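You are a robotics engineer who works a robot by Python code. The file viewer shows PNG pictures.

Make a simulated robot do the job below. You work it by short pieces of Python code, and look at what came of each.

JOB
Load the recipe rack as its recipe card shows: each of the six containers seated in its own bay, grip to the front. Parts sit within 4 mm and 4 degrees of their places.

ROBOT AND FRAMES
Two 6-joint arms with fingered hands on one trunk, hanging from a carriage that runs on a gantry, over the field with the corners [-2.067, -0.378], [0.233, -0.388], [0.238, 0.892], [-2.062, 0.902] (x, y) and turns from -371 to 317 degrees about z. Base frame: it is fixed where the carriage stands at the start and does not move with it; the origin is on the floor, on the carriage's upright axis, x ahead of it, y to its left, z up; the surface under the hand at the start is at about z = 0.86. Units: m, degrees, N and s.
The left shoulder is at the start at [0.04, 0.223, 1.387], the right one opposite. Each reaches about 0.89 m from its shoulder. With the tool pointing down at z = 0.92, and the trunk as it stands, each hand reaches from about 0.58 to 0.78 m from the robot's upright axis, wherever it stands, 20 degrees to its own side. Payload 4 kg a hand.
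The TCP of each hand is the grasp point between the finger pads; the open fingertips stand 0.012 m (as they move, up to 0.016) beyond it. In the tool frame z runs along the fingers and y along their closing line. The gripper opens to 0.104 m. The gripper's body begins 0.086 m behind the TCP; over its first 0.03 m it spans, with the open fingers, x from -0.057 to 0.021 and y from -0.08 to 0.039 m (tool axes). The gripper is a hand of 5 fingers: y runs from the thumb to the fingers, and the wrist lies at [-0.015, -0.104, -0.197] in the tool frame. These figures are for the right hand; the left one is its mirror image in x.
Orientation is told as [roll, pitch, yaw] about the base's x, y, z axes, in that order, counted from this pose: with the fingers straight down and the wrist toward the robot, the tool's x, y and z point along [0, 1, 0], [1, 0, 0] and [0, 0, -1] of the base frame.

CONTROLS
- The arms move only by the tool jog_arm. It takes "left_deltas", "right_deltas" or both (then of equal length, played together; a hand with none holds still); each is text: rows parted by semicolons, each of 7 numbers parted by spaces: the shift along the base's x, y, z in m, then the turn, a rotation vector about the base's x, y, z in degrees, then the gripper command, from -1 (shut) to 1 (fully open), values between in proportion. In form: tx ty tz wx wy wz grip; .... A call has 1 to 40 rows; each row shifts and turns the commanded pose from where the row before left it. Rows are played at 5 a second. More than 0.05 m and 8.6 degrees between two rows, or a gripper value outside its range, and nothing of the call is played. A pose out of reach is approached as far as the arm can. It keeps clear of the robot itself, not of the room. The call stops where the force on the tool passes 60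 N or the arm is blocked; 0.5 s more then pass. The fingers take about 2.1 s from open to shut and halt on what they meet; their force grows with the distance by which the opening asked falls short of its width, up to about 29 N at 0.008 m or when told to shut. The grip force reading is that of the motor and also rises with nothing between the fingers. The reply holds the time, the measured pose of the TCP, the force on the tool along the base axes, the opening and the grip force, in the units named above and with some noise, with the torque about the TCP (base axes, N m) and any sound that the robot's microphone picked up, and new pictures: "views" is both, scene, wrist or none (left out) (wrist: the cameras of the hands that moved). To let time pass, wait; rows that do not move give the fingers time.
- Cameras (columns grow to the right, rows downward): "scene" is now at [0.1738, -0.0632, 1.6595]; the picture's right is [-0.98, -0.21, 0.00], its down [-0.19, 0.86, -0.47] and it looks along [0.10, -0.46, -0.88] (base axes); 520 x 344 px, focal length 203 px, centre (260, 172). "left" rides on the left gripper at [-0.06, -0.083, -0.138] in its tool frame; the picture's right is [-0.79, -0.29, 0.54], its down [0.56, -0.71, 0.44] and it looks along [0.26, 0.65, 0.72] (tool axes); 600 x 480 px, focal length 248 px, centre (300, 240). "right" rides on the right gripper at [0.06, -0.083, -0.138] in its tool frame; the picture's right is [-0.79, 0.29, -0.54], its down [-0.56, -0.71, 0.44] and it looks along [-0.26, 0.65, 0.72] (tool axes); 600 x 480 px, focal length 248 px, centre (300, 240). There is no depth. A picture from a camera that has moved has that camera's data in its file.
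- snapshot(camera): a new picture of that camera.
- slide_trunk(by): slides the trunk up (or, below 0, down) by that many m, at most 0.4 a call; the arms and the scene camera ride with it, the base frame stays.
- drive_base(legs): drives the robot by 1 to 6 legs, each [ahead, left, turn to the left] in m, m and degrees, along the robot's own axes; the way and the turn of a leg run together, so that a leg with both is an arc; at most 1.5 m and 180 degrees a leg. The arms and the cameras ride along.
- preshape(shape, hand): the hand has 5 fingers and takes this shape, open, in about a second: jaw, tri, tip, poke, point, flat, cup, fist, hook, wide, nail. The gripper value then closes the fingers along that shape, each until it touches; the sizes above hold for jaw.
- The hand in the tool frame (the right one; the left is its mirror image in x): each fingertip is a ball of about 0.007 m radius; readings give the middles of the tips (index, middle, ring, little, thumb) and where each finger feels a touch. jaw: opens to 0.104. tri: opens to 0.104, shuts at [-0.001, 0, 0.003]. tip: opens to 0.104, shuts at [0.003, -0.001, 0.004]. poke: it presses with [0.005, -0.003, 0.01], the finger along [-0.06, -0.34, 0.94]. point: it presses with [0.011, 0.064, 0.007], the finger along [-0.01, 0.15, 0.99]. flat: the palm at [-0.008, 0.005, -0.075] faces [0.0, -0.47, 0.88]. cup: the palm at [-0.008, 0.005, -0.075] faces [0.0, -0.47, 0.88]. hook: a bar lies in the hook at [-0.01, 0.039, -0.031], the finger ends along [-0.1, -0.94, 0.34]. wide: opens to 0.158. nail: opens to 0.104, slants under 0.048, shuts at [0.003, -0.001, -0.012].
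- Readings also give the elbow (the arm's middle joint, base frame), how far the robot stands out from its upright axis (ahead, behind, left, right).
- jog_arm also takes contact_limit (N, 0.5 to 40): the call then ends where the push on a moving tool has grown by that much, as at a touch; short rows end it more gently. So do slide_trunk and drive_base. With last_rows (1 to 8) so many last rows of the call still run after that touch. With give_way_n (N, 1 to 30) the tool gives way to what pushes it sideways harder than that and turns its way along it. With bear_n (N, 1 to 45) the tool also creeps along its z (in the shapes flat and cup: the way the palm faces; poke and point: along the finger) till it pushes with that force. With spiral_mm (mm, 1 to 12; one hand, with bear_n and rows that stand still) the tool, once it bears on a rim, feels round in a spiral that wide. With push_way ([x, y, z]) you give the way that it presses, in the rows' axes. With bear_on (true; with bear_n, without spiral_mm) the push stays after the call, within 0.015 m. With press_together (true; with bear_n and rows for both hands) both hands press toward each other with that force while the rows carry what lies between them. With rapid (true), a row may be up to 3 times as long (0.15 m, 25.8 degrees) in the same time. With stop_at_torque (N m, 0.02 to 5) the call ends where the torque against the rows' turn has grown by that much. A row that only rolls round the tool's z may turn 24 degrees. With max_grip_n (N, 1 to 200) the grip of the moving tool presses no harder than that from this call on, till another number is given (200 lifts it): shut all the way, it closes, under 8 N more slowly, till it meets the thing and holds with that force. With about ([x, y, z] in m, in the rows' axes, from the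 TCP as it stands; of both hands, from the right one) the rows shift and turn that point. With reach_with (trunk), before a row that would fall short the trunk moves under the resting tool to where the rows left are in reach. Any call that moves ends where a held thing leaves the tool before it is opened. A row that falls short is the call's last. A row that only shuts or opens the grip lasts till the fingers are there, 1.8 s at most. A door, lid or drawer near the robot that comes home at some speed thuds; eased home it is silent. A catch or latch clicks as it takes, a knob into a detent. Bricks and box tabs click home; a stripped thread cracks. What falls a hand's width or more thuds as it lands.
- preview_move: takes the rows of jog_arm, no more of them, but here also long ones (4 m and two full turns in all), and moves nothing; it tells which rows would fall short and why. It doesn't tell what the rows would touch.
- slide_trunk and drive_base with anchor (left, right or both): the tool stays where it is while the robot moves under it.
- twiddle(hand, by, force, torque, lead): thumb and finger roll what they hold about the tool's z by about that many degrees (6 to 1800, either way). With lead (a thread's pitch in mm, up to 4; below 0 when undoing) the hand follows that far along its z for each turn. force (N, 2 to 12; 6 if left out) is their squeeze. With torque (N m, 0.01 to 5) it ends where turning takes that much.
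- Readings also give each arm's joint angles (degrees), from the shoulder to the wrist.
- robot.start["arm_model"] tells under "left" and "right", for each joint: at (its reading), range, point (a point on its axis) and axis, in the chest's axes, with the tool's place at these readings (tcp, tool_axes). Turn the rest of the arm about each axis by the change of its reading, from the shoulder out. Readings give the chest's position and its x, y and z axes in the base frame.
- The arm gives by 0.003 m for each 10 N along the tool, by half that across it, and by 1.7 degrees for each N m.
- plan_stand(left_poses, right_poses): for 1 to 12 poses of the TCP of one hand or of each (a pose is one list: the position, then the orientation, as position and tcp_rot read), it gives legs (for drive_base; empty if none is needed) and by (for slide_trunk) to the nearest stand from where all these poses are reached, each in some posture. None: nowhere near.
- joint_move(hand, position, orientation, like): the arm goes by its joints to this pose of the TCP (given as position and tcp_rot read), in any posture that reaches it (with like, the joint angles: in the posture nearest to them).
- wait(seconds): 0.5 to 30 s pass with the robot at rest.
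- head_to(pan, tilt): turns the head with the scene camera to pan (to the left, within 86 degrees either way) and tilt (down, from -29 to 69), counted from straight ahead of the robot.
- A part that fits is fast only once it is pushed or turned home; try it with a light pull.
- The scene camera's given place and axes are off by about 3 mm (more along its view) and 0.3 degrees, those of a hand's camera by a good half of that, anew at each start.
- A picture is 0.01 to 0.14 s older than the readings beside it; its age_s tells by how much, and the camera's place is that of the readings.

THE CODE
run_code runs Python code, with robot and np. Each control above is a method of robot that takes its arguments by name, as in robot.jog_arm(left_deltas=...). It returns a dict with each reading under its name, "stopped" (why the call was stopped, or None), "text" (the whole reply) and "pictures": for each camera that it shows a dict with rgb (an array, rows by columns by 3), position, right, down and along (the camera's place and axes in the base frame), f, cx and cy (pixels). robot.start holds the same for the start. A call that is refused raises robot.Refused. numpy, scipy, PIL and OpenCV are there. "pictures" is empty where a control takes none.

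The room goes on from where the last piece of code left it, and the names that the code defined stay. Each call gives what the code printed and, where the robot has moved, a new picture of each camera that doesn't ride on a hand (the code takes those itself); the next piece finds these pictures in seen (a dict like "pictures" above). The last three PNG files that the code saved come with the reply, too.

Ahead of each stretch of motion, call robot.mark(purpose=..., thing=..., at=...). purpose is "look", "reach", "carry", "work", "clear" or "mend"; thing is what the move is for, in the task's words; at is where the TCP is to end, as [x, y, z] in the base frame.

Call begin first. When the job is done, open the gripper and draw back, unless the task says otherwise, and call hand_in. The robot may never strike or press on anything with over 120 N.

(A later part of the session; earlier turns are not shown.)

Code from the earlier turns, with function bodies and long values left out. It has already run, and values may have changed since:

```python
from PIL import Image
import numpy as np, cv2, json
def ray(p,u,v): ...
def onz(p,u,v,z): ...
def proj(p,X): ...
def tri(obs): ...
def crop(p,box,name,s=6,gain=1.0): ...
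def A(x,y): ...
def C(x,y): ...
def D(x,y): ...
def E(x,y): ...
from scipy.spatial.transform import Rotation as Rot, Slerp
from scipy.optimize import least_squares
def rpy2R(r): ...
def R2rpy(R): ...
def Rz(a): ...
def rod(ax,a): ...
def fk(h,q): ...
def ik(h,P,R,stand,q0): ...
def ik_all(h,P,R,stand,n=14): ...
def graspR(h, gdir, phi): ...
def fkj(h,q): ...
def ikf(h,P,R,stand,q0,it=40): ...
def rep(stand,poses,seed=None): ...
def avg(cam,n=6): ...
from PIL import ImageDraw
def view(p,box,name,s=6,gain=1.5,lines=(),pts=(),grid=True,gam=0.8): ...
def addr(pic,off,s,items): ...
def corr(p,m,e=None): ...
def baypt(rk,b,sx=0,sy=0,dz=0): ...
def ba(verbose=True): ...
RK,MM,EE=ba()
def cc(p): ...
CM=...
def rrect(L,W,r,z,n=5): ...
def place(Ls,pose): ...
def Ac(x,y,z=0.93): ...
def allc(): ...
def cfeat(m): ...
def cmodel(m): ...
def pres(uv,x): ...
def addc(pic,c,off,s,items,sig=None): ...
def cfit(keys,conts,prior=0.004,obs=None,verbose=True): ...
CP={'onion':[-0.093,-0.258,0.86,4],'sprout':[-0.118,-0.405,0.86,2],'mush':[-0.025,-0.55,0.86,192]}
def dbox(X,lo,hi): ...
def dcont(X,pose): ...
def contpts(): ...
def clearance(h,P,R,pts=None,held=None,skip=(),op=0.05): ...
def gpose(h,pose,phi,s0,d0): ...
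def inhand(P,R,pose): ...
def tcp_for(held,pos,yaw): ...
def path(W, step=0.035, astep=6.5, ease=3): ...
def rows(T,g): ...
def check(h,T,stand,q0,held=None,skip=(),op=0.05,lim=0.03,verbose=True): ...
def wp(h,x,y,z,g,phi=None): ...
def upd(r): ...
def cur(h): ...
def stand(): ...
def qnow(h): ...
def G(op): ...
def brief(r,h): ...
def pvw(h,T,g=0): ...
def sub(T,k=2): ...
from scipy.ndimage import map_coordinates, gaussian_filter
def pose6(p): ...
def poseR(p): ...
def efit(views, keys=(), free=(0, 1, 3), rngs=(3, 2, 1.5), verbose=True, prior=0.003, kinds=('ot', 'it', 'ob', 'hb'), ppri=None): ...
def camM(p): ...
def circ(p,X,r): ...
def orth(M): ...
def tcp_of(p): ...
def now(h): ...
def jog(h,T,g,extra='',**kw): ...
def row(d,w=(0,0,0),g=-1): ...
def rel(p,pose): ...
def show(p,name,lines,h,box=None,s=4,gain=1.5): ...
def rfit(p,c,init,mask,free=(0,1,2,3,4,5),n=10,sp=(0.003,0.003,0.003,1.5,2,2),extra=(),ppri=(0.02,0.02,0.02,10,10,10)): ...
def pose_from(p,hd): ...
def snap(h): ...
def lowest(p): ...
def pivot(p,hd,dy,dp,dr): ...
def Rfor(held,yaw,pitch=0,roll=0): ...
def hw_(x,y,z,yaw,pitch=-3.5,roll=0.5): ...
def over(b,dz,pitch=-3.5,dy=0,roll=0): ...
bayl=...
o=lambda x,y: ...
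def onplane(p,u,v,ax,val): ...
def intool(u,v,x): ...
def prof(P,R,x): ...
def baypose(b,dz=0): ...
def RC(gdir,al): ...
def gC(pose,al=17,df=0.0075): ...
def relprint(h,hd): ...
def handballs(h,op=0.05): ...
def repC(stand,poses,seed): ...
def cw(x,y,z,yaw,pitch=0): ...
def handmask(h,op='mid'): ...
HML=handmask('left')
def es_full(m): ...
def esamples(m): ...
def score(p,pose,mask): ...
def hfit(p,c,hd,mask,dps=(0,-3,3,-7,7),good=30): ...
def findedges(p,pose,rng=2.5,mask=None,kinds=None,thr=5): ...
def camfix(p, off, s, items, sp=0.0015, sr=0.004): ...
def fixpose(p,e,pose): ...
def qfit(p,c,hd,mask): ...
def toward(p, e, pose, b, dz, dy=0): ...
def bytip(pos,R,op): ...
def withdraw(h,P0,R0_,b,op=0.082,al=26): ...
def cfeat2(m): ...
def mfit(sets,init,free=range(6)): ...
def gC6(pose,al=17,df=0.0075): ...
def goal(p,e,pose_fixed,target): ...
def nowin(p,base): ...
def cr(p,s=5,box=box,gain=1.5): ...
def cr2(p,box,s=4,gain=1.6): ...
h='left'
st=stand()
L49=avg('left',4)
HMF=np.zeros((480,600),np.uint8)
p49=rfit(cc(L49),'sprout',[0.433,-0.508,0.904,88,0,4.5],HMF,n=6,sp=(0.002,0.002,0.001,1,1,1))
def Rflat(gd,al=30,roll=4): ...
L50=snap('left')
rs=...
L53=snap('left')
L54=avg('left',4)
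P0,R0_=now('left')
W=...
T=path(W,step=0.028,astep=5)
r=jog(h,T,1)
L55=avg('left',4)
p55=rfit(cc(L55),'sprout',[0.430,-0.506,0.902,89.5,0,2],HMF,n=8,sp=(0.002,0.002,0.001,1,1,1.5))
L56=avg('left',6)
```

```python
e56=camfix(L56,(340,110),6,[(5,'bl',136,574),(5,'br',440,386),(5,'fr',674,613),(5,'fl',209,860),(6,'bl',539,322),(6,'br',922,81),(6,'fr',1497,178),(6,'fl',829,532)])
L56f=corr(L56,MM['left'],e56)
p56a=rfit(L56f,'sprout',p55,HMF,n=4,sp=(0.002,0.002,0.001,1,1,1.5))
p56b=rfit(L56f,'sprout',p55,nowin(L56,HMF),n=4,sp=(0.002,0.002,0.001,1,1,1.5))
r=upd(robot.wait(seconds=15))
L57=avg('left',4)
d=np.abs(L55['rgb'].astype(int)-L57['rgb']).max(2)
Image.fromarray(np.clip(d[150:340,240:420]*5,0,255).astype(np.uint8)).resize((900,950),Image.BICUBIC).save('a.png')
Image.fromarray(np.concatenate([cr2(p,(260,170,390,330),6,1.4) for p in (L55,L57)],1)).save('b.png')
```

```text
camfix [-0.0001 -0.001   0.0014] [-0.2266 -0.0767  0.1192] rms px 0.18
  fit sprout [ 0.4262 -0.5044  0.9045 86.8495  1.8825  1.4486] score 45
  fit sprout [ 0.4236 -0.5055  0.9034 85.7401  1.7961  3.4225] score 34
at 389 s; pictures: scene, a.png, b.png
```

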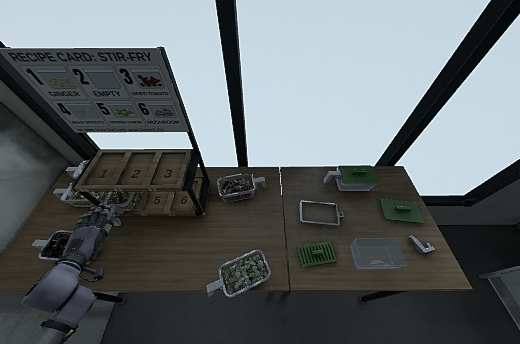

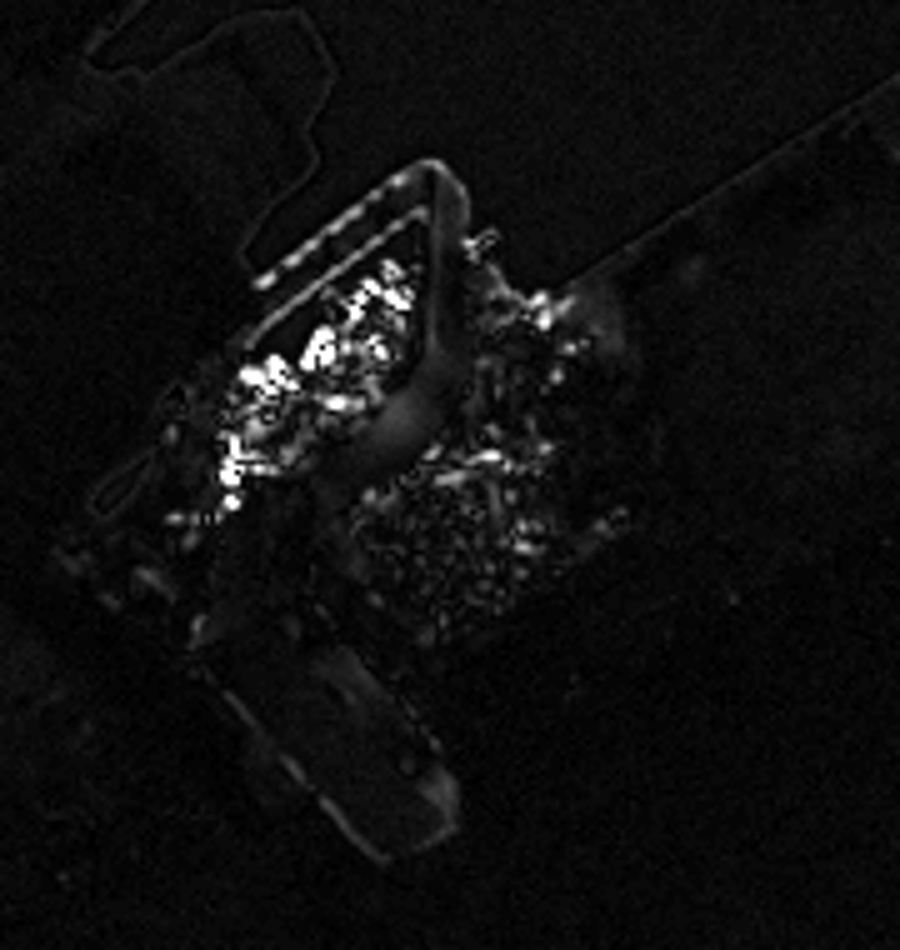

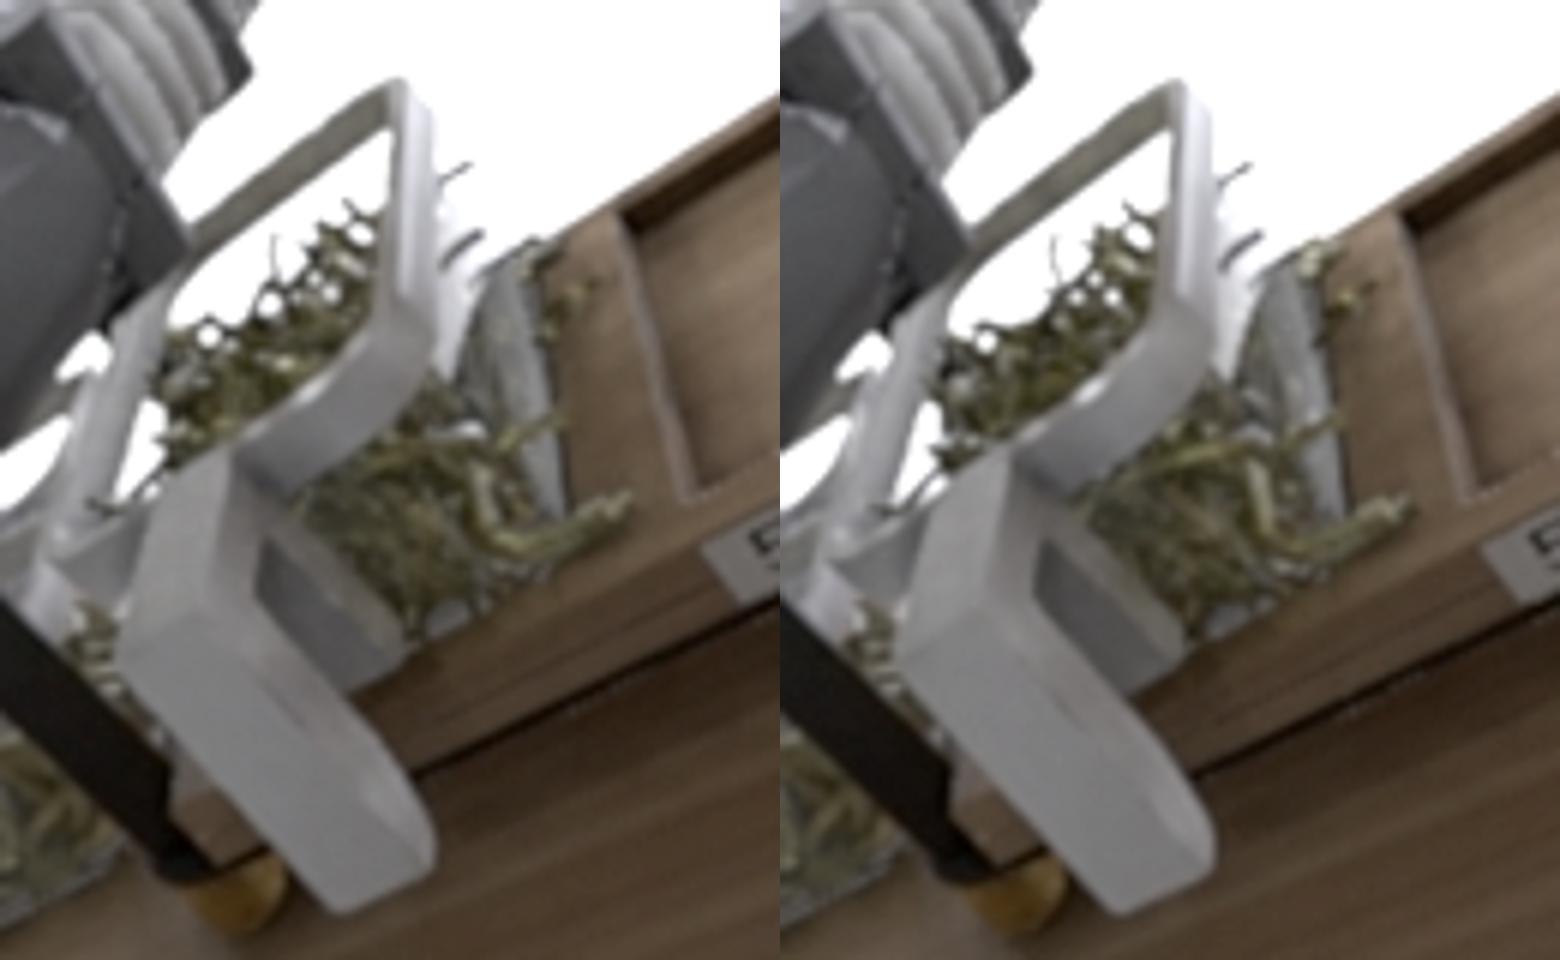

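```python
def segs(m):
    L,W,H,rw,rt,r=m['L'],m['W'],m['H'],m['rw'],m['rt'],m['r']; a=L/2-r-0.002; b=W/2-r-0.002; e=L/2+m['hl']; w=m['hw']/2
    dv=np.array([m['sl'],0,m['pb']-H]); S={}
    for k,(l,ww,z) in {'ot':(L,W,H),'ob':(L,W,H-rt),'it':(L-2*rw,W-2*rw,H),'ib':(L-2*rw,W-2*rw,H-rt)}.items():
        S[k+'F']=np.array([[-l/2,-b,z],[-l/2,b,z]]); S[k+'N']=np.array([[l/2,-b,z],[l/2,b,z]])
        S[k+'+']=np.array([[-a,ww/2,z],[a,ww/2,z]]); S[k+'-']=np.array([[-a,-ww/2,z],[a,-ww/2,z]])
    for n,s in (('+',1),('-',-1)):
        S['out'+n]=np.array([e,s*w,H])+np.outer([0.15,0.9],dv); S['pin'+n]=np.array([e-m['pt'],s*w,H])+np.outer([0.25,0.65],dv)
        S['bar'+n]=np.array([[L/2+0.004,s*w,H],[e-0.006,s*w,H]])
    return S
def linefit(p,A,B,pol,rng=3.0,ch=None,t0=0,t1=1):
    # sub-pixel line near the segment A-B; pol=+1: brighter on the right-hand side of A->B in the picture
    a,b=proj(p,np.array([A,B])); a,b=a+(b-a)*t0,a+(b-a)*t1; Ln=np.linalg.norm(b-a); t=(b-a)/Ln; n=np.array([-t[1],t[0]])
    im=p['rgb'].astype(float); im=im.mean(2) if ch is None else im[:,:,ch]
    s=np.arange(-rng-1,rng+1.01,0.1); u=np.arange(0,Ln,0.5)
    XY=a+u[:,None,None]*t+s[None,:,None]*n; pr=map_coordinates(im,[XY[...,1]-.5,XY[...,0]-.5],order=3)
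    g=pol*(pr[:,10:]-pr[:,:-10]); ss=s[5:-5]; best=(-1e9,0,0)
    for sl in np.arange(-3,3.01,0.1):
        sh=(u/Ln-0.5)*sl; gg=np.array([np.interp(ss+k,ss,gi,0,0) for k,gi in zip(sh,g)]); m_=np.sqrt(np.clip(gg,0,None)).mean(0); j=m_.argmax()
        if m_[j]>best[0]: best=(m_[j],ss[j],sl)
    d0=best[1]+(u/Ln-0.5)*best[2]; d=[];wt=[]
    for gi,dd in zip(g,d0):
        w=np.clip(gi,0,None)*(np.abs(ss-dd)<1.1); w=np.clip(w-0.4*w.max(),0,None); d.append((w*ss).sum()/max(w.sum(),1e-9) if w.sum()>0 else dd); wt.append(min(w.max(),20))
    d=np.array(d); wt=np.array(wt)+1e-3; so=least_squares(lambda x:(x[0]+x[1]*(u/Ln-0.5)-d)*np.sqrt(wt/wt.mean()),[best[1],best[2]],loss='soft_l1',f_scale=0.15); o,sl=so.x
    return dict(a=a+(o-sl/2)*n,b=b+(o+sl/2)*n,off=o,sl=sl,len=Ln,rms=float(np.sqrt(np.mean(so.fun**2))),g=best[0]**2)
def drawl(p,box,name,s,fits,gain=1.3,gam=0.9):
    a=(255*np.clip(p['rgb']/255*gain,0,1)**gam).astype(np.uint8); im=Image.fromarray(a).crop(box); im=im.resize((im.width*s,im.height*s),Image.BICUBIC); d=ImageDraw.Draw(im)
    for k,f in fits.items():
        A=(f['a']-box[:2])*s; B=(f['b']-box[:2])*s; d.line([tuple(A),tuple(B)],fill=(255,0,0)); d.text(tuple((A+B)/2),k,fill=(0,160,255))
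    im.save(name)
SG=segs(CM); pz=np.array([0.429,-0.505,0.9025,88.8,1.5,2.3])
def segw(k,ps): return SG[k]@poseR(ps).T+np.array(ps[:3])
spec={'otF':(-1,0.1,1),'ibF':(1,0.05,1),'it+':(-1,0,0.8),'ob+':(-1,0,0.4),'ib-':(-1,0.0,1),'ot-':(-1,0.5,1),'obN':(-1,0.7,1.1),'itN':(1,0.55,1.1),'out-':(-1,0,1),'pin+':(1,0,1),'bar+':(1,0,1),'bar-':(-1,0,1)}
F={k:linefit(L56f,*segw(k,pz),v[0],t0=v[1],t1=v[2]) for k,v in spec.items()}
for k,f in F.items(): print(k,{a:round(float(f[a]),2) for a in('off','sl','len','rms','g')})
drawl(L56f,(260,170,380,330),'a.png',9,F)
```

```text
otF {'off': -1.33, 'sl': 0.09, 'len': 25.19, 'rms': 0.07, 'g': 95.34}
ibF {'off': -3.14, 'sl': 0.04, 'len': 26.59, 'rms': 0.02, 'g': 99.38}
it+ {'off': -1.48, 'sl': -0.9, 'len': 25.18, 'rms': 0.08, 'g': 36.7}
ob+ {'off': 2.15, 'sl': -1.9, 'len': 13.04, 'rms': 0.44, 'g': 32.45}
ib- {'off': 2.79, 'sl': -0.16, 'len': 39.46, 'rms': 0.17, 'g': 22.21}
ot- {'off': 1.61, 'sl': -2.63, 'len': 19.72, 'rms': 0.33, 'g': 3.89}
obN {'off': -0.84, 'sl': -0.19, 'len': 15.02, 'rms': 0.16, 'g': 14.08}
itN {'off': -0.37, 'sl': -0.22, 'len': 20.63, 'rms': 0.09, 'g': 27.66}
out- {'off': 1.25, 'sl': -0.37, 'len': 43.62, 'rms': 0.13, 'g': 22.93}
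pin+ {'off': 1.35, 'sl': -0.9, 'len': 23.22, 'rms': 0.07, 'g': 16.7}
bar+ {'off': 1.0, 'sl': -0.49, 'len': 19.87, 'rms': 0.13, 'g': 15.1}
bar- {'off': 0.88, 'sl': 0.85, 'len': 20.63, 'rms': 0.34, 'g': 16.37}
at 389 s; pictures: a.png
```

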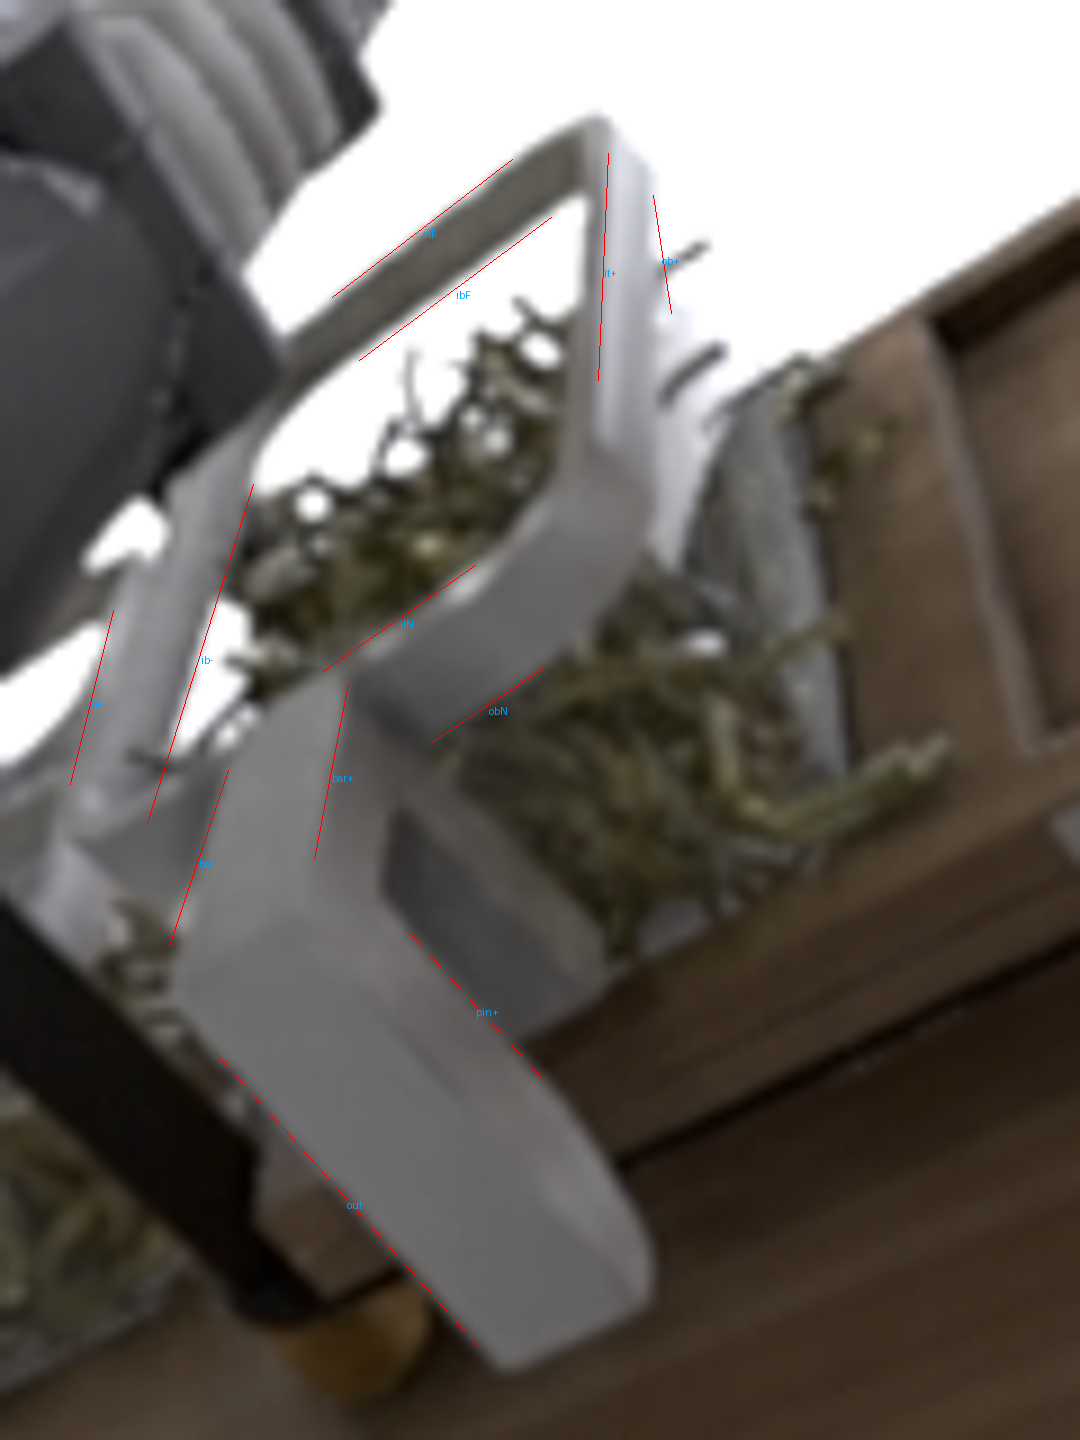

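```python
def dirfit(sets,init,verbose=True):
    # sets: list of (picture, {segment: line}); only the lines' directions are used
    def f(x):
        R=Rot.from_euler('ZYX',x,degrees=True).as_matrix(); r=[]
        for p,F in sets:
            for k,l in F.items():
                n=np.cross(ray(p,*l['a'])[1],ray(p,*l['b'])[1]); n/=np.linalg.norm(n); d=SG[k][1]-SG[k][0]; ln=np.linalg.norm(d); d=R@d/ln
                v=ray(p,*(l['a']+l['b'])/2)[1]; v=v/np.linalg.norm(v); fs=np.linalg.norm(np.cross(v,d))
                r.append((n@d)/fs*l['len']/(0.1+1.5*l['rms']+(0.25 if k[:3] in('out','pin','bar') else 0)))
        return np.array(r)
    so=least_squares(f,init); sd=np.sqrt(np.diag(np.linalg.inv(so.jac.T@so.jac)))
    if verbose: print('  yaw pitch roll',so.x.round(2),'sd',sd.round(2),'res',so.fun.round(1))
    return so.x
spec={'otF':(-1,0.1,1),'ibF':(1,0.05,1),'it+':(-1,0,0.8),'ib-':(-1,0.0,1),'obN':(-1,0.7,1.1),'itN':(1,0.55,1.1),'out-':(-1,0,1),'bar+':(1,0,1)}
F56={k:linefit(L56f,*segw(k,pz),v[0],t0=v[1],t1=v[2]) for k,v in spec.items()}
dirfit([(L56f,F56)],[89,1,2])
e49=camfix(L49,(330,110),5,[(5,'bl',173,478),(5,'br',420,324),(5,'fr',616,510),(5,'fl',234,712),(6,'bl',503,272),(6,'br',817,77),(6,'fr',1282,158),(6,'fl',741,443)])
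L49f=corr(L49,MM['left'],e49)
F49={k:linefit(L49f,*segw(k,p49),v[0],t0=v[1],t1=v[2]) for k,v in spec.items()}
dirfit([(L49f,F49)],[89,1,5])
drawl(L49f,(260,170,380,330),'a.png',6,F49)
view(cc(L54),(190,200,360,440),'b.png',s=6,gain=1.7)
view(cc(L54),(320,110,600,400),'c.png',s=4,gain=1.7)
```

```text
yaw pitch roll [88.88  2.27  2.06] sd [0.61 0.64 0.25] res [-0.2 -0.6 -0.2  0.   0.7  1.3  0.2  0.4]
  camfix [-0.0006 -0.0004 -0.0004] [-0.0974 -0.0314  0.1135] rms px 0.24
  yaw pitch roll [87.45  1.61  4.95] sd [0.72 0.73 0.27] res [ 1.   0.1 -0.1  0.2 -1.  -1.2 -0.7  0.3]
at 389 s; pictures: a.png, b.png, c.png
```

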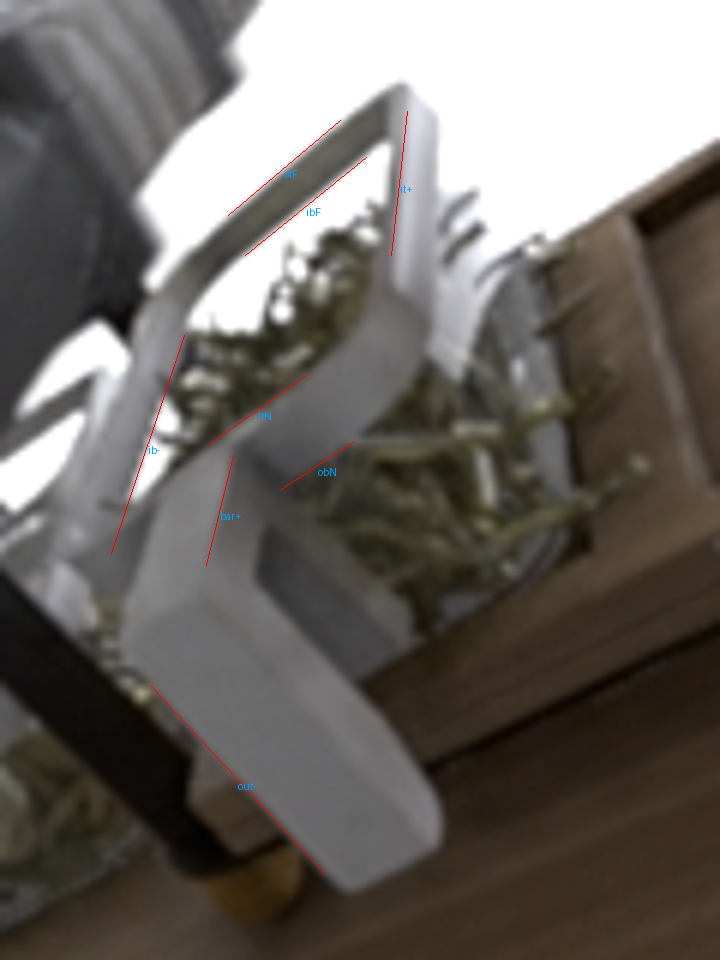

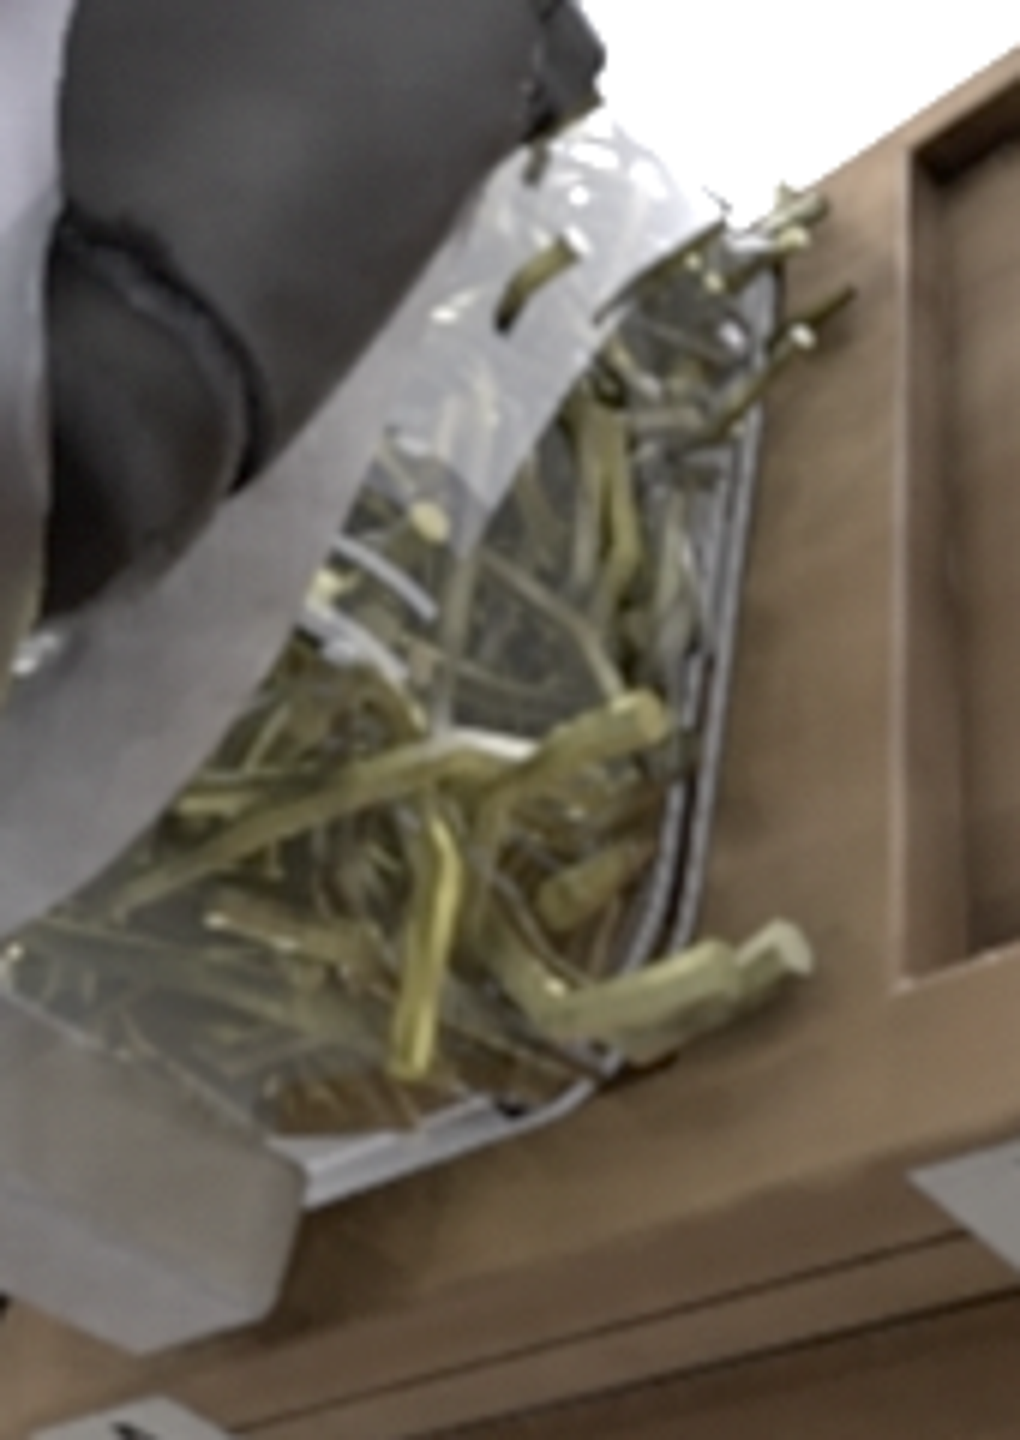

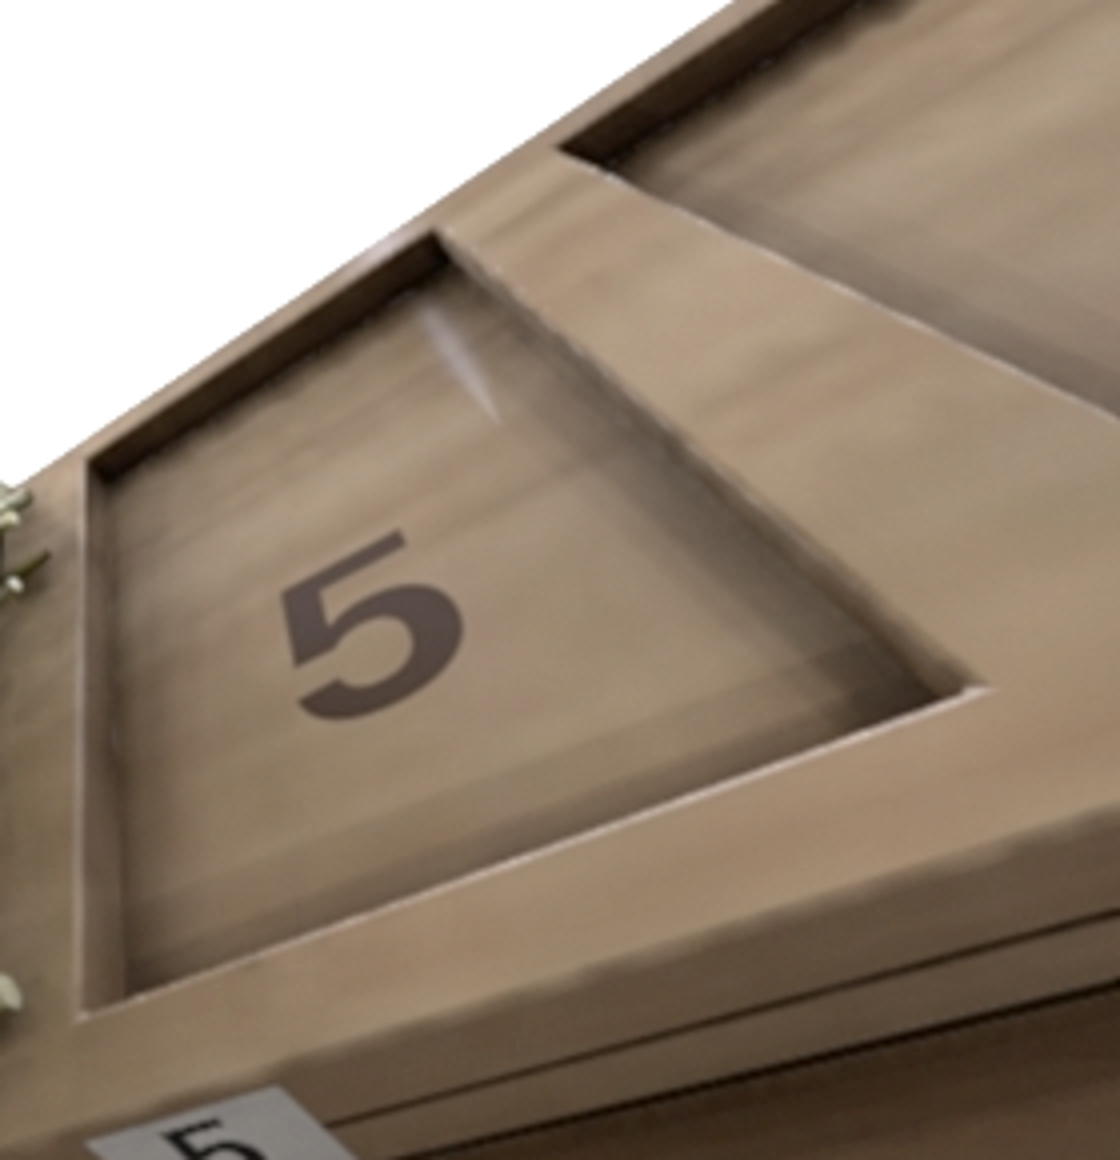

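```python
e54=camfix(L54,(320,110),4,[(5,'bl',85,458),(5,'br',438,227),(5,'fr',985,689),(5,'fl',80,1018),(6,'bl',552,146)])
L54f=corr(L54,MM['left'],e54)
SG['bot+']=np.array([[-0.055,0.042,0.002],[0.055,0.042,0.002]])
def fromuv(p,a,b,pol,rng=2,ch=None,z=0.1):
    o,d1=ray(p,*a); o,d2=ray(p,*b); return linefit(p,o+d1*z/(d1@p['along']),o+d2*z/(d2@p['along']),pol,rng,ch)
o=np.array([190,200])
F54={'ob+':fromuv(L54f,o+np.array([392,428])/6,o+np.array([302,622])/6,1,ch=2),'bot+':fromuv(L54f,o+np.array([752,450])/6,o+np.array([697,880])/6,1,rng=1.2,ch=2)}
for k,f in F54.items(): print(k,{a:round(float(f[a]),2) for a in('off','sl','len','rms','g')})
x=dirfit([(L56f,F56),(L54f,F54)],[89,1,2])
x=dirfit([(L56f,{k:F56[k] for k in('otF','ibF','itN','obN')}),(L54f,F54)],[89,1,2])
# where do those lines cut the plane of the right side?
for k,xs in (('ob+',(0.379,0.382)),('bot+',(0.388,0.390,0.392))):
    for xx in xs:
        print(k,xx,[np.round(ray(L54f,*F54[k][e])[0]+ray(L54f,*F54[k][e])[1]*(xx-L54f['position'][0])/ray(L54f,*F54[k][e])[1][0],4) for e in 'ab'])
print(L54f['position'])
drawl(L54f,(190,200,360,440),'a.png',5,F54,gain=1.7)
view(L54f,(190,200,360,440),'b.png',s=5,gain=1.7,lines=bayl()+place(cmodel(CM),[0.430,-0.5045,0.903,*x]))
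```

```text
camfix [ 0.0008 -0.0037 -0.0001] [-0.0347  0.1005 -0.1067] rms px 0.68
ob+ {'off': 0.36, 'sl': -1.62, 'len': 35.64, 'rms': 0.51, 'g': 8.19}
bot+ {'off': -0.68, 'sl': -0.14, 'len': 72.24, 'rms': 0.09, 'g': 23.58}
  yaw pitch roll [88.55  2.25  2.15] sd [0.6  0.61 0.25] res [-0.3 -0.6  1.3  0.7  0.7  1.3  0.2  0.7  1.1 -1.5]
  yaw pitch roll [87.87  2.68  2.32] sd [1.89 1.87 0.57] res [-0.3 -0.6  1.5  0.8  1.  -0.2]
ob+ 0.379 [array([ 0.379 , -0.4617,  0.9648]), array([ 0.379 , -0.4374,  0.9636])]
ob+ 0.382 [array([ 0.382 , -0.4653,  0.9635]), array([ 0.382 , -0.4402,  0.9623])]
bot+ 0.388 [array([ 0.388 , -0.5237,  0.9082]), array([ 0.388 , -0.454 ,  0.9076])]
bot+ 0.39 [array([ 0.39  , -0.5272,  0.9063]), array([ 0.39  , -0.4561,  0.9056])]
bot+ 0.392 [array([ 0.392 , -0.5308,  0.9043]), array([ 0.392 , -0.4581,  0.9036])]
[ 0.2933 -0.3569  1.0015]
at 389 s; pictures: a.png, b.png
```

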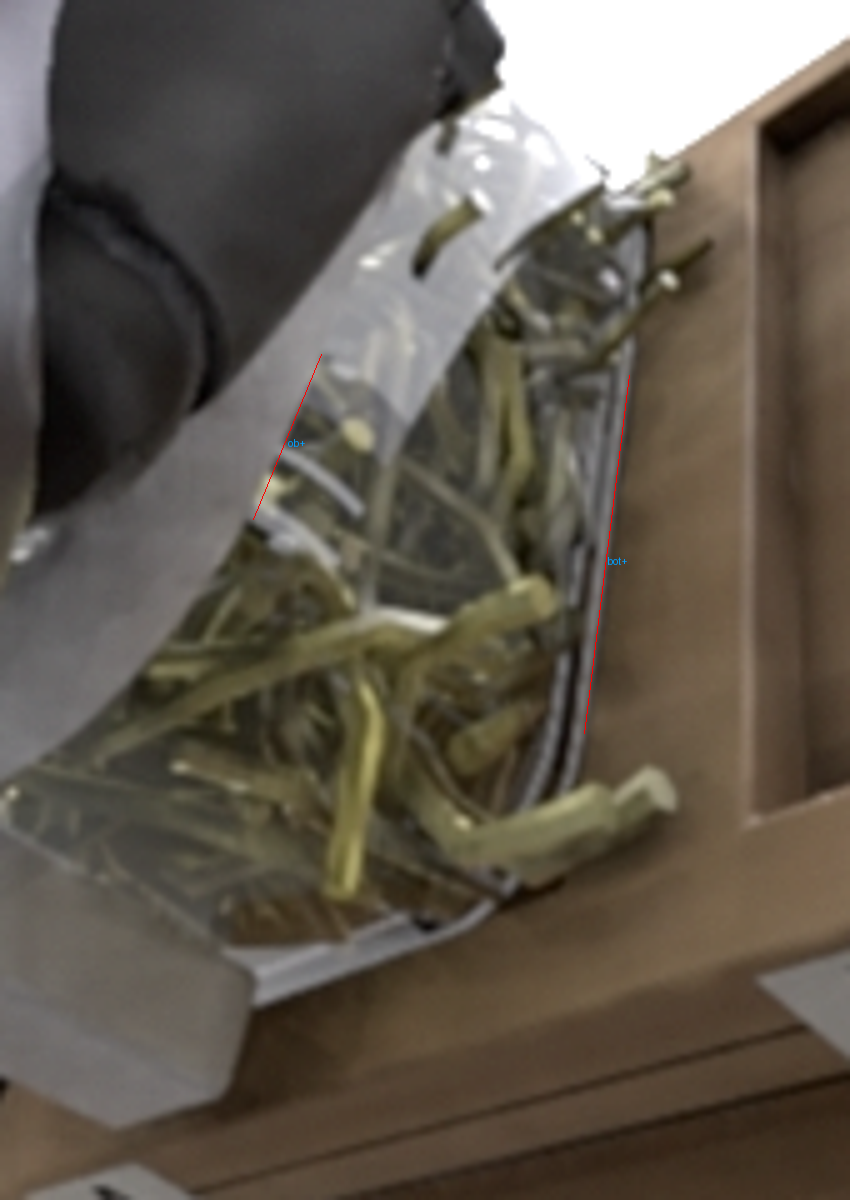

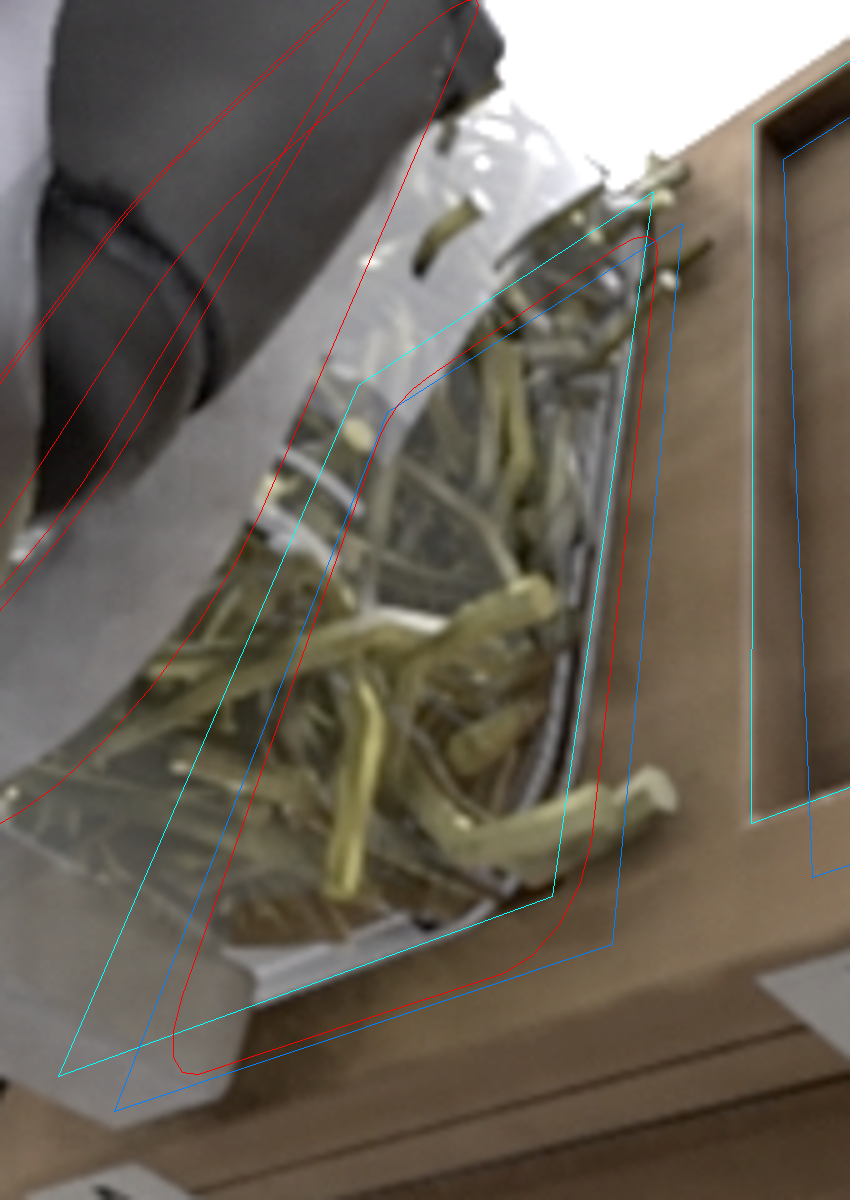

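```python
CP['sprout']=[0.430,-0.505,0.903,89]
S19=cc(avg('scene',5))
po=rfit(S19,'onion',CP['onion'],None,free=(0,1,3),n=5)
view(S19,(195,240,285,310),'a.png',s=12,gain=1.6,lines=place(cmodel(CM),po))
Po,Ro,op=gC(CP['onion'],17,0.0075); print(Po,op)
P0,R0_=now('left')
W=[(P0,R0_),(np.array([0.22,-0.235,1.0]),RC(60,21)),(Po+[0.02,0.008,0.066],RC(CP['onion'][3]+3,17)),(Po+[0,0,0.045],Ro)]
T=path(W,step=0.04,astep=7)
Q=check(h,T,st,qnow(h),op=0.08); print(Q.round()); pvw(h,T,G(0.08))
```

```text
fit onion [-0.0773 -0.193   0.86   23.1112  0.      0.    ] score 74
[ 0.0203 -0.1517  0.9185] 0.06213545865318845
n 15 margin 7 err 0.0001 qmin [-30.  12.   0. 100.  -4. -82. -50.] qmax [-16.  59.   0. 137.  63. -17.  55.] maxstep 14.0 
    {('hand', 'onion'): (0.008, 15)}
[[-20.  48.   0. 100.  -4. -19.  55.]
 [-21.  49.   0. 101.  -2. -19.  53.]
 [-22.  50.   0. 103.   2. -18.  49.]
 [-24.  52.   0. 106.   9. -18.  42.]
 [-27.  54.   0. 111.  18. -17.  33.]
 [-28.  57.   0. 115.  28. -17.  23.]
 [-30.  58.   0. 119.  38. -19.  13.]
 [-30.  59.   0. 123.  47. -22.   2.]
 [-29.  57.   0. 127.  54. -27.  -8.]
 [-28.  54.   0. 130.  59. -33. -16.]
 [-27.  50.   0. 134.  62. -41. -23.]
 [-25.  42.   0. 136.  63. -51. -31.]
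 [-22.  31.   0. 137.  62. -65. -38.]
 [-19.  20.   0. 137.  60. -76. -44.]
 [-17.  15.   0. 134.  58. -81. -48.]
 [-16.  12.   0. 132.  57. -82. -50.]]
  PV: every row is in reach
at 398 s; pictures: scene, a.png
```

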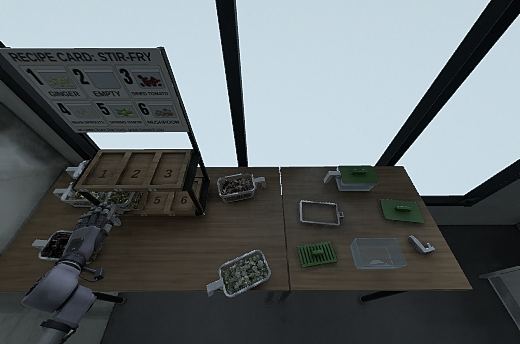

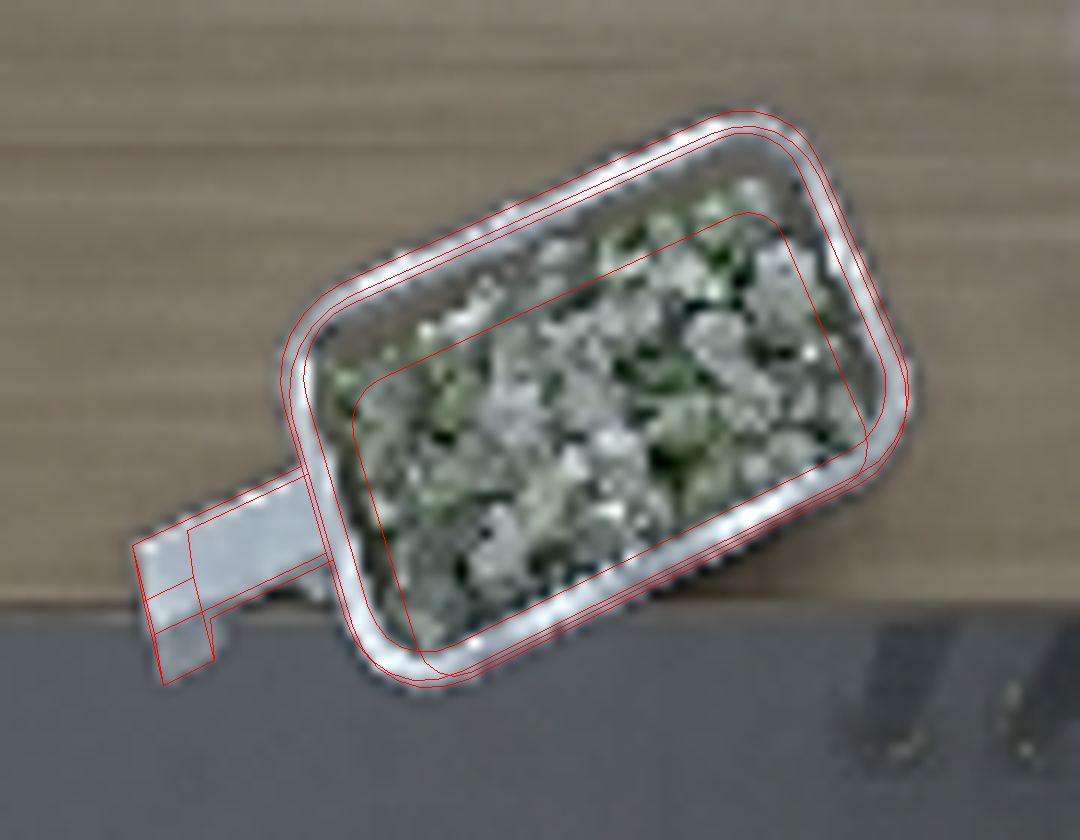

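```python
CP['onion']=[-0.0768,-0.1924,0.86,22.9]
Po,Ro,op=gC(CP['onion'],17,0.0075)
robot.mark(purpose='reach',thing='spring onion container',at=[float(x) for x in Po])
r=upd(robot.preshape(shape='jaw',hand='left')); brief(r,'left')
P0,R0_=now('left')
W=[(P0,R0_),(np.array([0.215,-0.255,0.995]),RC(60,21)),(Po+[0.03,-0.008,0.064],RC(CP['onion'][3]+4,17)),(Po+[0,0,0.043],Ro)]
T=path(W,step=0.04,astep=7)
r=jog(h,T,G(0.08),max_grip_n=24)
L58=avg('left',4)
po=rfit(cc(L58),'onion',CP['onion'],HML,free=(0,1,3),n=5)
po6=rfit(cc(L58),'onion',po,HML,n=3,sp=(0.001,0.001,0.001,0.5,0.5,0.5))
show(L58,'a.png',place(cmodel(CM),po),'left',box=(200,130,480,420),s=4)
```

```text
stopped None | t 399.7 {'position': [0.3877, -0.3012, 0.9906], 'tcp_rot': [0.3, -27.9, -81.8], 'contact_force': [-0.8, 0.3, -0.1], 'wrist_torque': [-0.02, 0.0, -0.02], 'opening': 0.0976, 'grip_force': 0.1, 'shape': 'jaw', 'fingertips': [[-0.0104, 0.061, 0.0023], [0.0104, 0.0611, 0.0037], [0.0318, 0.0648, -0.0007], [0.0555, 0.059, -0.0216], [-0.0108, -0.0523, 0.003]], 'joint angles': [-19.7, 48.0, 0.0, 99.5, -3.8, -19.4, 54.9]}
stopped None | t 404.1 {'position': [0.0185, -0.1504, 0.9631], 'tcp_rot': [-0.1, -17.2, -157.2], 'contact_force': [0.1, 0.6, 0.4], 'wrist_torque': [0.02, 0.02, 0.01], 'opening': 0.0804, 'grip_force': 0.1, 'shape': 'jaw', 'fingertips': [[-0.0098, 0.0474, 0.004], [0.0099, 0.0471, 0.0038], [0.03, 0.0464, -0.0001], [0.052, 0.043, -0.0131], [0.0, -0.0481, 0.0026]], 'joint angles': [-15.7, 11.9, 0.0, 132.0, 56.6, -82.1, -50.5], "joints allow a turn about the tool's z of": [50.0, -40.0]}
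["left joints allow a turn about the tool's z of: [50.0, -40.0]"]
  at [ 0.0192 -0.1501  0.9637] [  -0.1474  -17.1544 -157.1553] off [-0.0003  0.0016  0.0022] [ 0.0698  0.197  -0.0986]
  fit onion [-0.0749 -0.19    0.86   23.4882  0.      0.    ] score 45
  fit onion [-0.0755 -0.1903  0.8592 23.344   0.164   0.0973] score 46
at 407 s; pictures: scene, a.png
```

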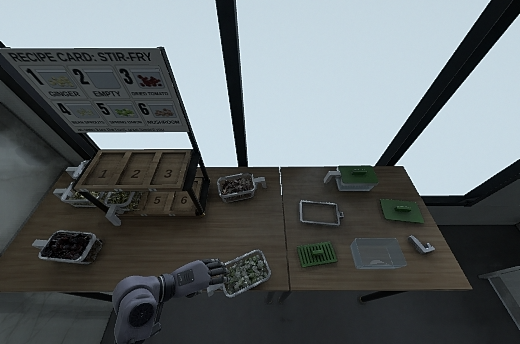

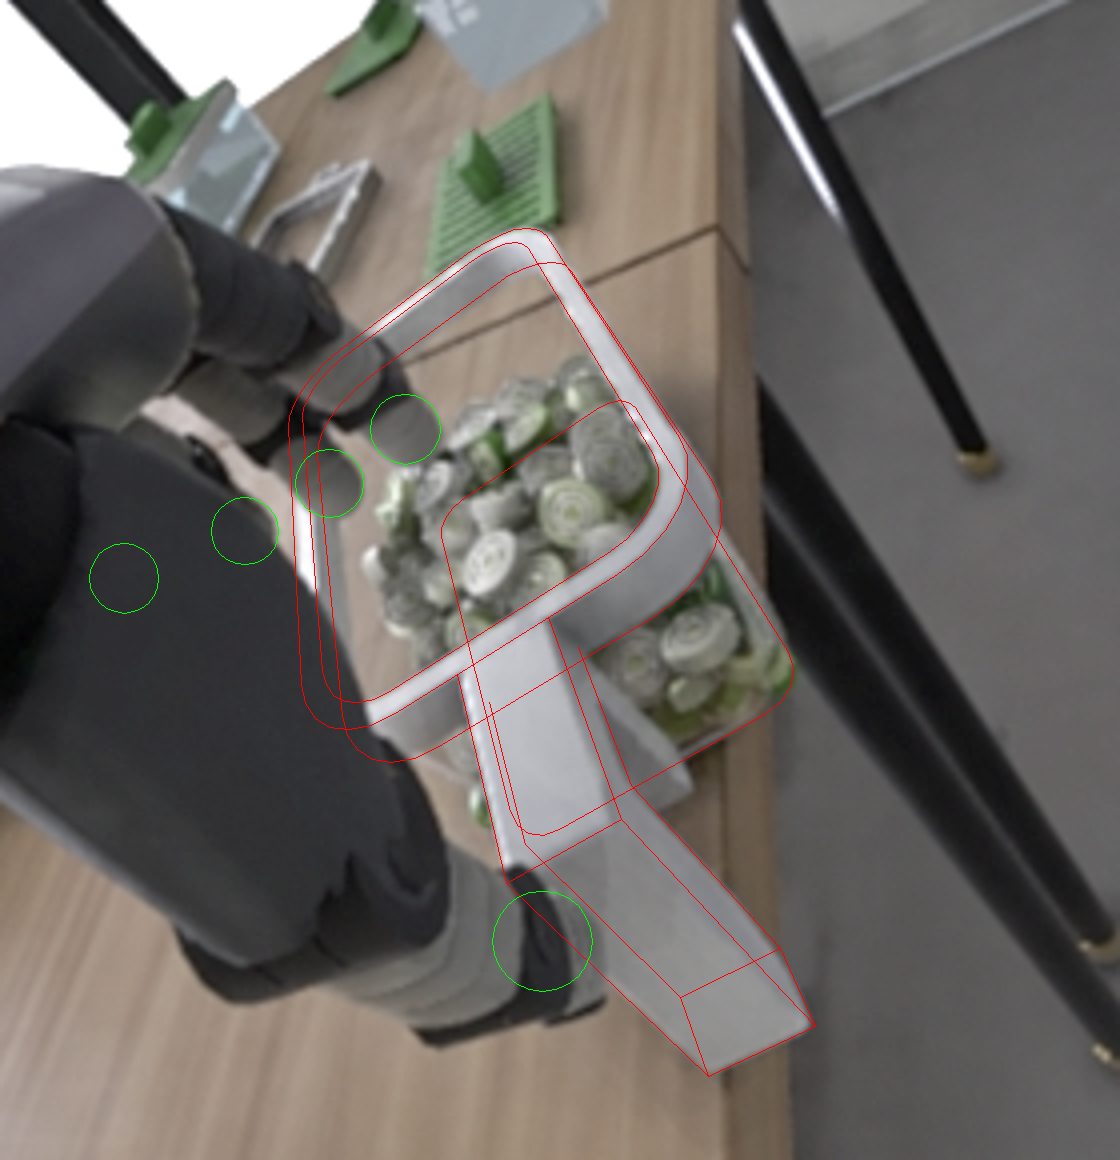

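```python
pon=[-0.0752,-0.1901,0.8596,23.4]
Po,Ro,op=gC(pon,17,0.0075)
P0,R0_=tcp_of(L58)
T=path([(P0,R0_),(Po+[0,0,0.02],Ro),(Po,Ro)],step=0.014,astep=5,ease=2)
r=jog(h,T,G(0.08))
r=upd(robot.jog_arm(left_deltas=row([0,0,0],g=-1),max_grip_n=24)); brief(r,h)
L59=avg('left',2)
p59=rfit(cc(L59),'onion',pon,HML,n=3,sp=(0.001,0.001,0.001,0.5,0.5,0.5)); relprint('left',rel(L59,p59))
show(L59,'a.png',place(cmodel(CM),p59),'left',box=(220,130,480,420),s=4)
```

```text
stopped None | t 413.2 {'position': [0.0208, -0.1495, 0.9172], 'tcp_rot': [-0.2, -17.2, -156.7], 'contact_force': [0.3, 0.8, -0.5], 'wrist_torque': [0.02, 0.02, 0.0], 'opening': 0.0804, 'grip_force': 0.1, 'shape': 'jaw', 'fingertips': [[-0.0098, 0.0474, 0.004], [0.0099, 0.0471, 0.0038], [0.03, 0.0464, -0.0001], [0.052, 0.043, -0.0131], [0.0, -0.0481, 0.0026]], 'joint angles': [-17.1, 10.6, 0.0, 124.9, 56.5, -77.6, -57.6], "joints allow a turn about the tool's z of": [50.0, -40.0]}
["left joints allow a turn about the tool's z of: [50.0, -40.0]"]
  at [ 0.0225 -0.1493  0.9171] [  -0.2048  -17.1333 -156.6906] off [ 0.0017 -0.0008 -0.001 ] [ 0.1269  0.2    -0.1507]
stopped None | t 415.6 {'position': [0.0213, -0.1495, 0.9175], 'tcp_rot': [-0.1, -16.9, -156.6], 'contact_force': [0.9, 0.4, 0.5], 'mean force': [-0.04, -0.2, 0.31], 'wrist_torque': [0.09, -0.11, 0.02], 'opening': 0.0566, 'grip_force': 23.9, 'shape': 'jaw', 'fingertips': [[-0.0096, 0.0363, 0.004], [0.0096, 0.0387, 0.0036], [0.0288, 0.0403, 0.0001], [0.0511, 0.0389, -0.0106], [0.0001, -0.034, 0.0035]], 'touch': [[-0.0091, 0.0326, 0.0027], [0.01, 0.0328, 0.0034], [0.029, 0.0342, -0.0021], None, [0.0008, -0.0289, 0.0041]], 'joint angles': [-17.1, 10.6, 0.0, 125.0, 56.4, -77.7, -57.5], "joints allow a turn about the tool's z of": [50.0, -40.0]}
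["left joints allow a turn about the tool's z of: [50.0, -40.0]"]
  fit onion [-0.0731 -0.1899  0.861  23.2091  0.2337 -0.2487] score 31
  in hand: s -0.0244 side -0.0001 d 0.0172 | yaw -0.1 pitch 0.4 roll -0.4
at 417 s; pictures: scene, a.png
```

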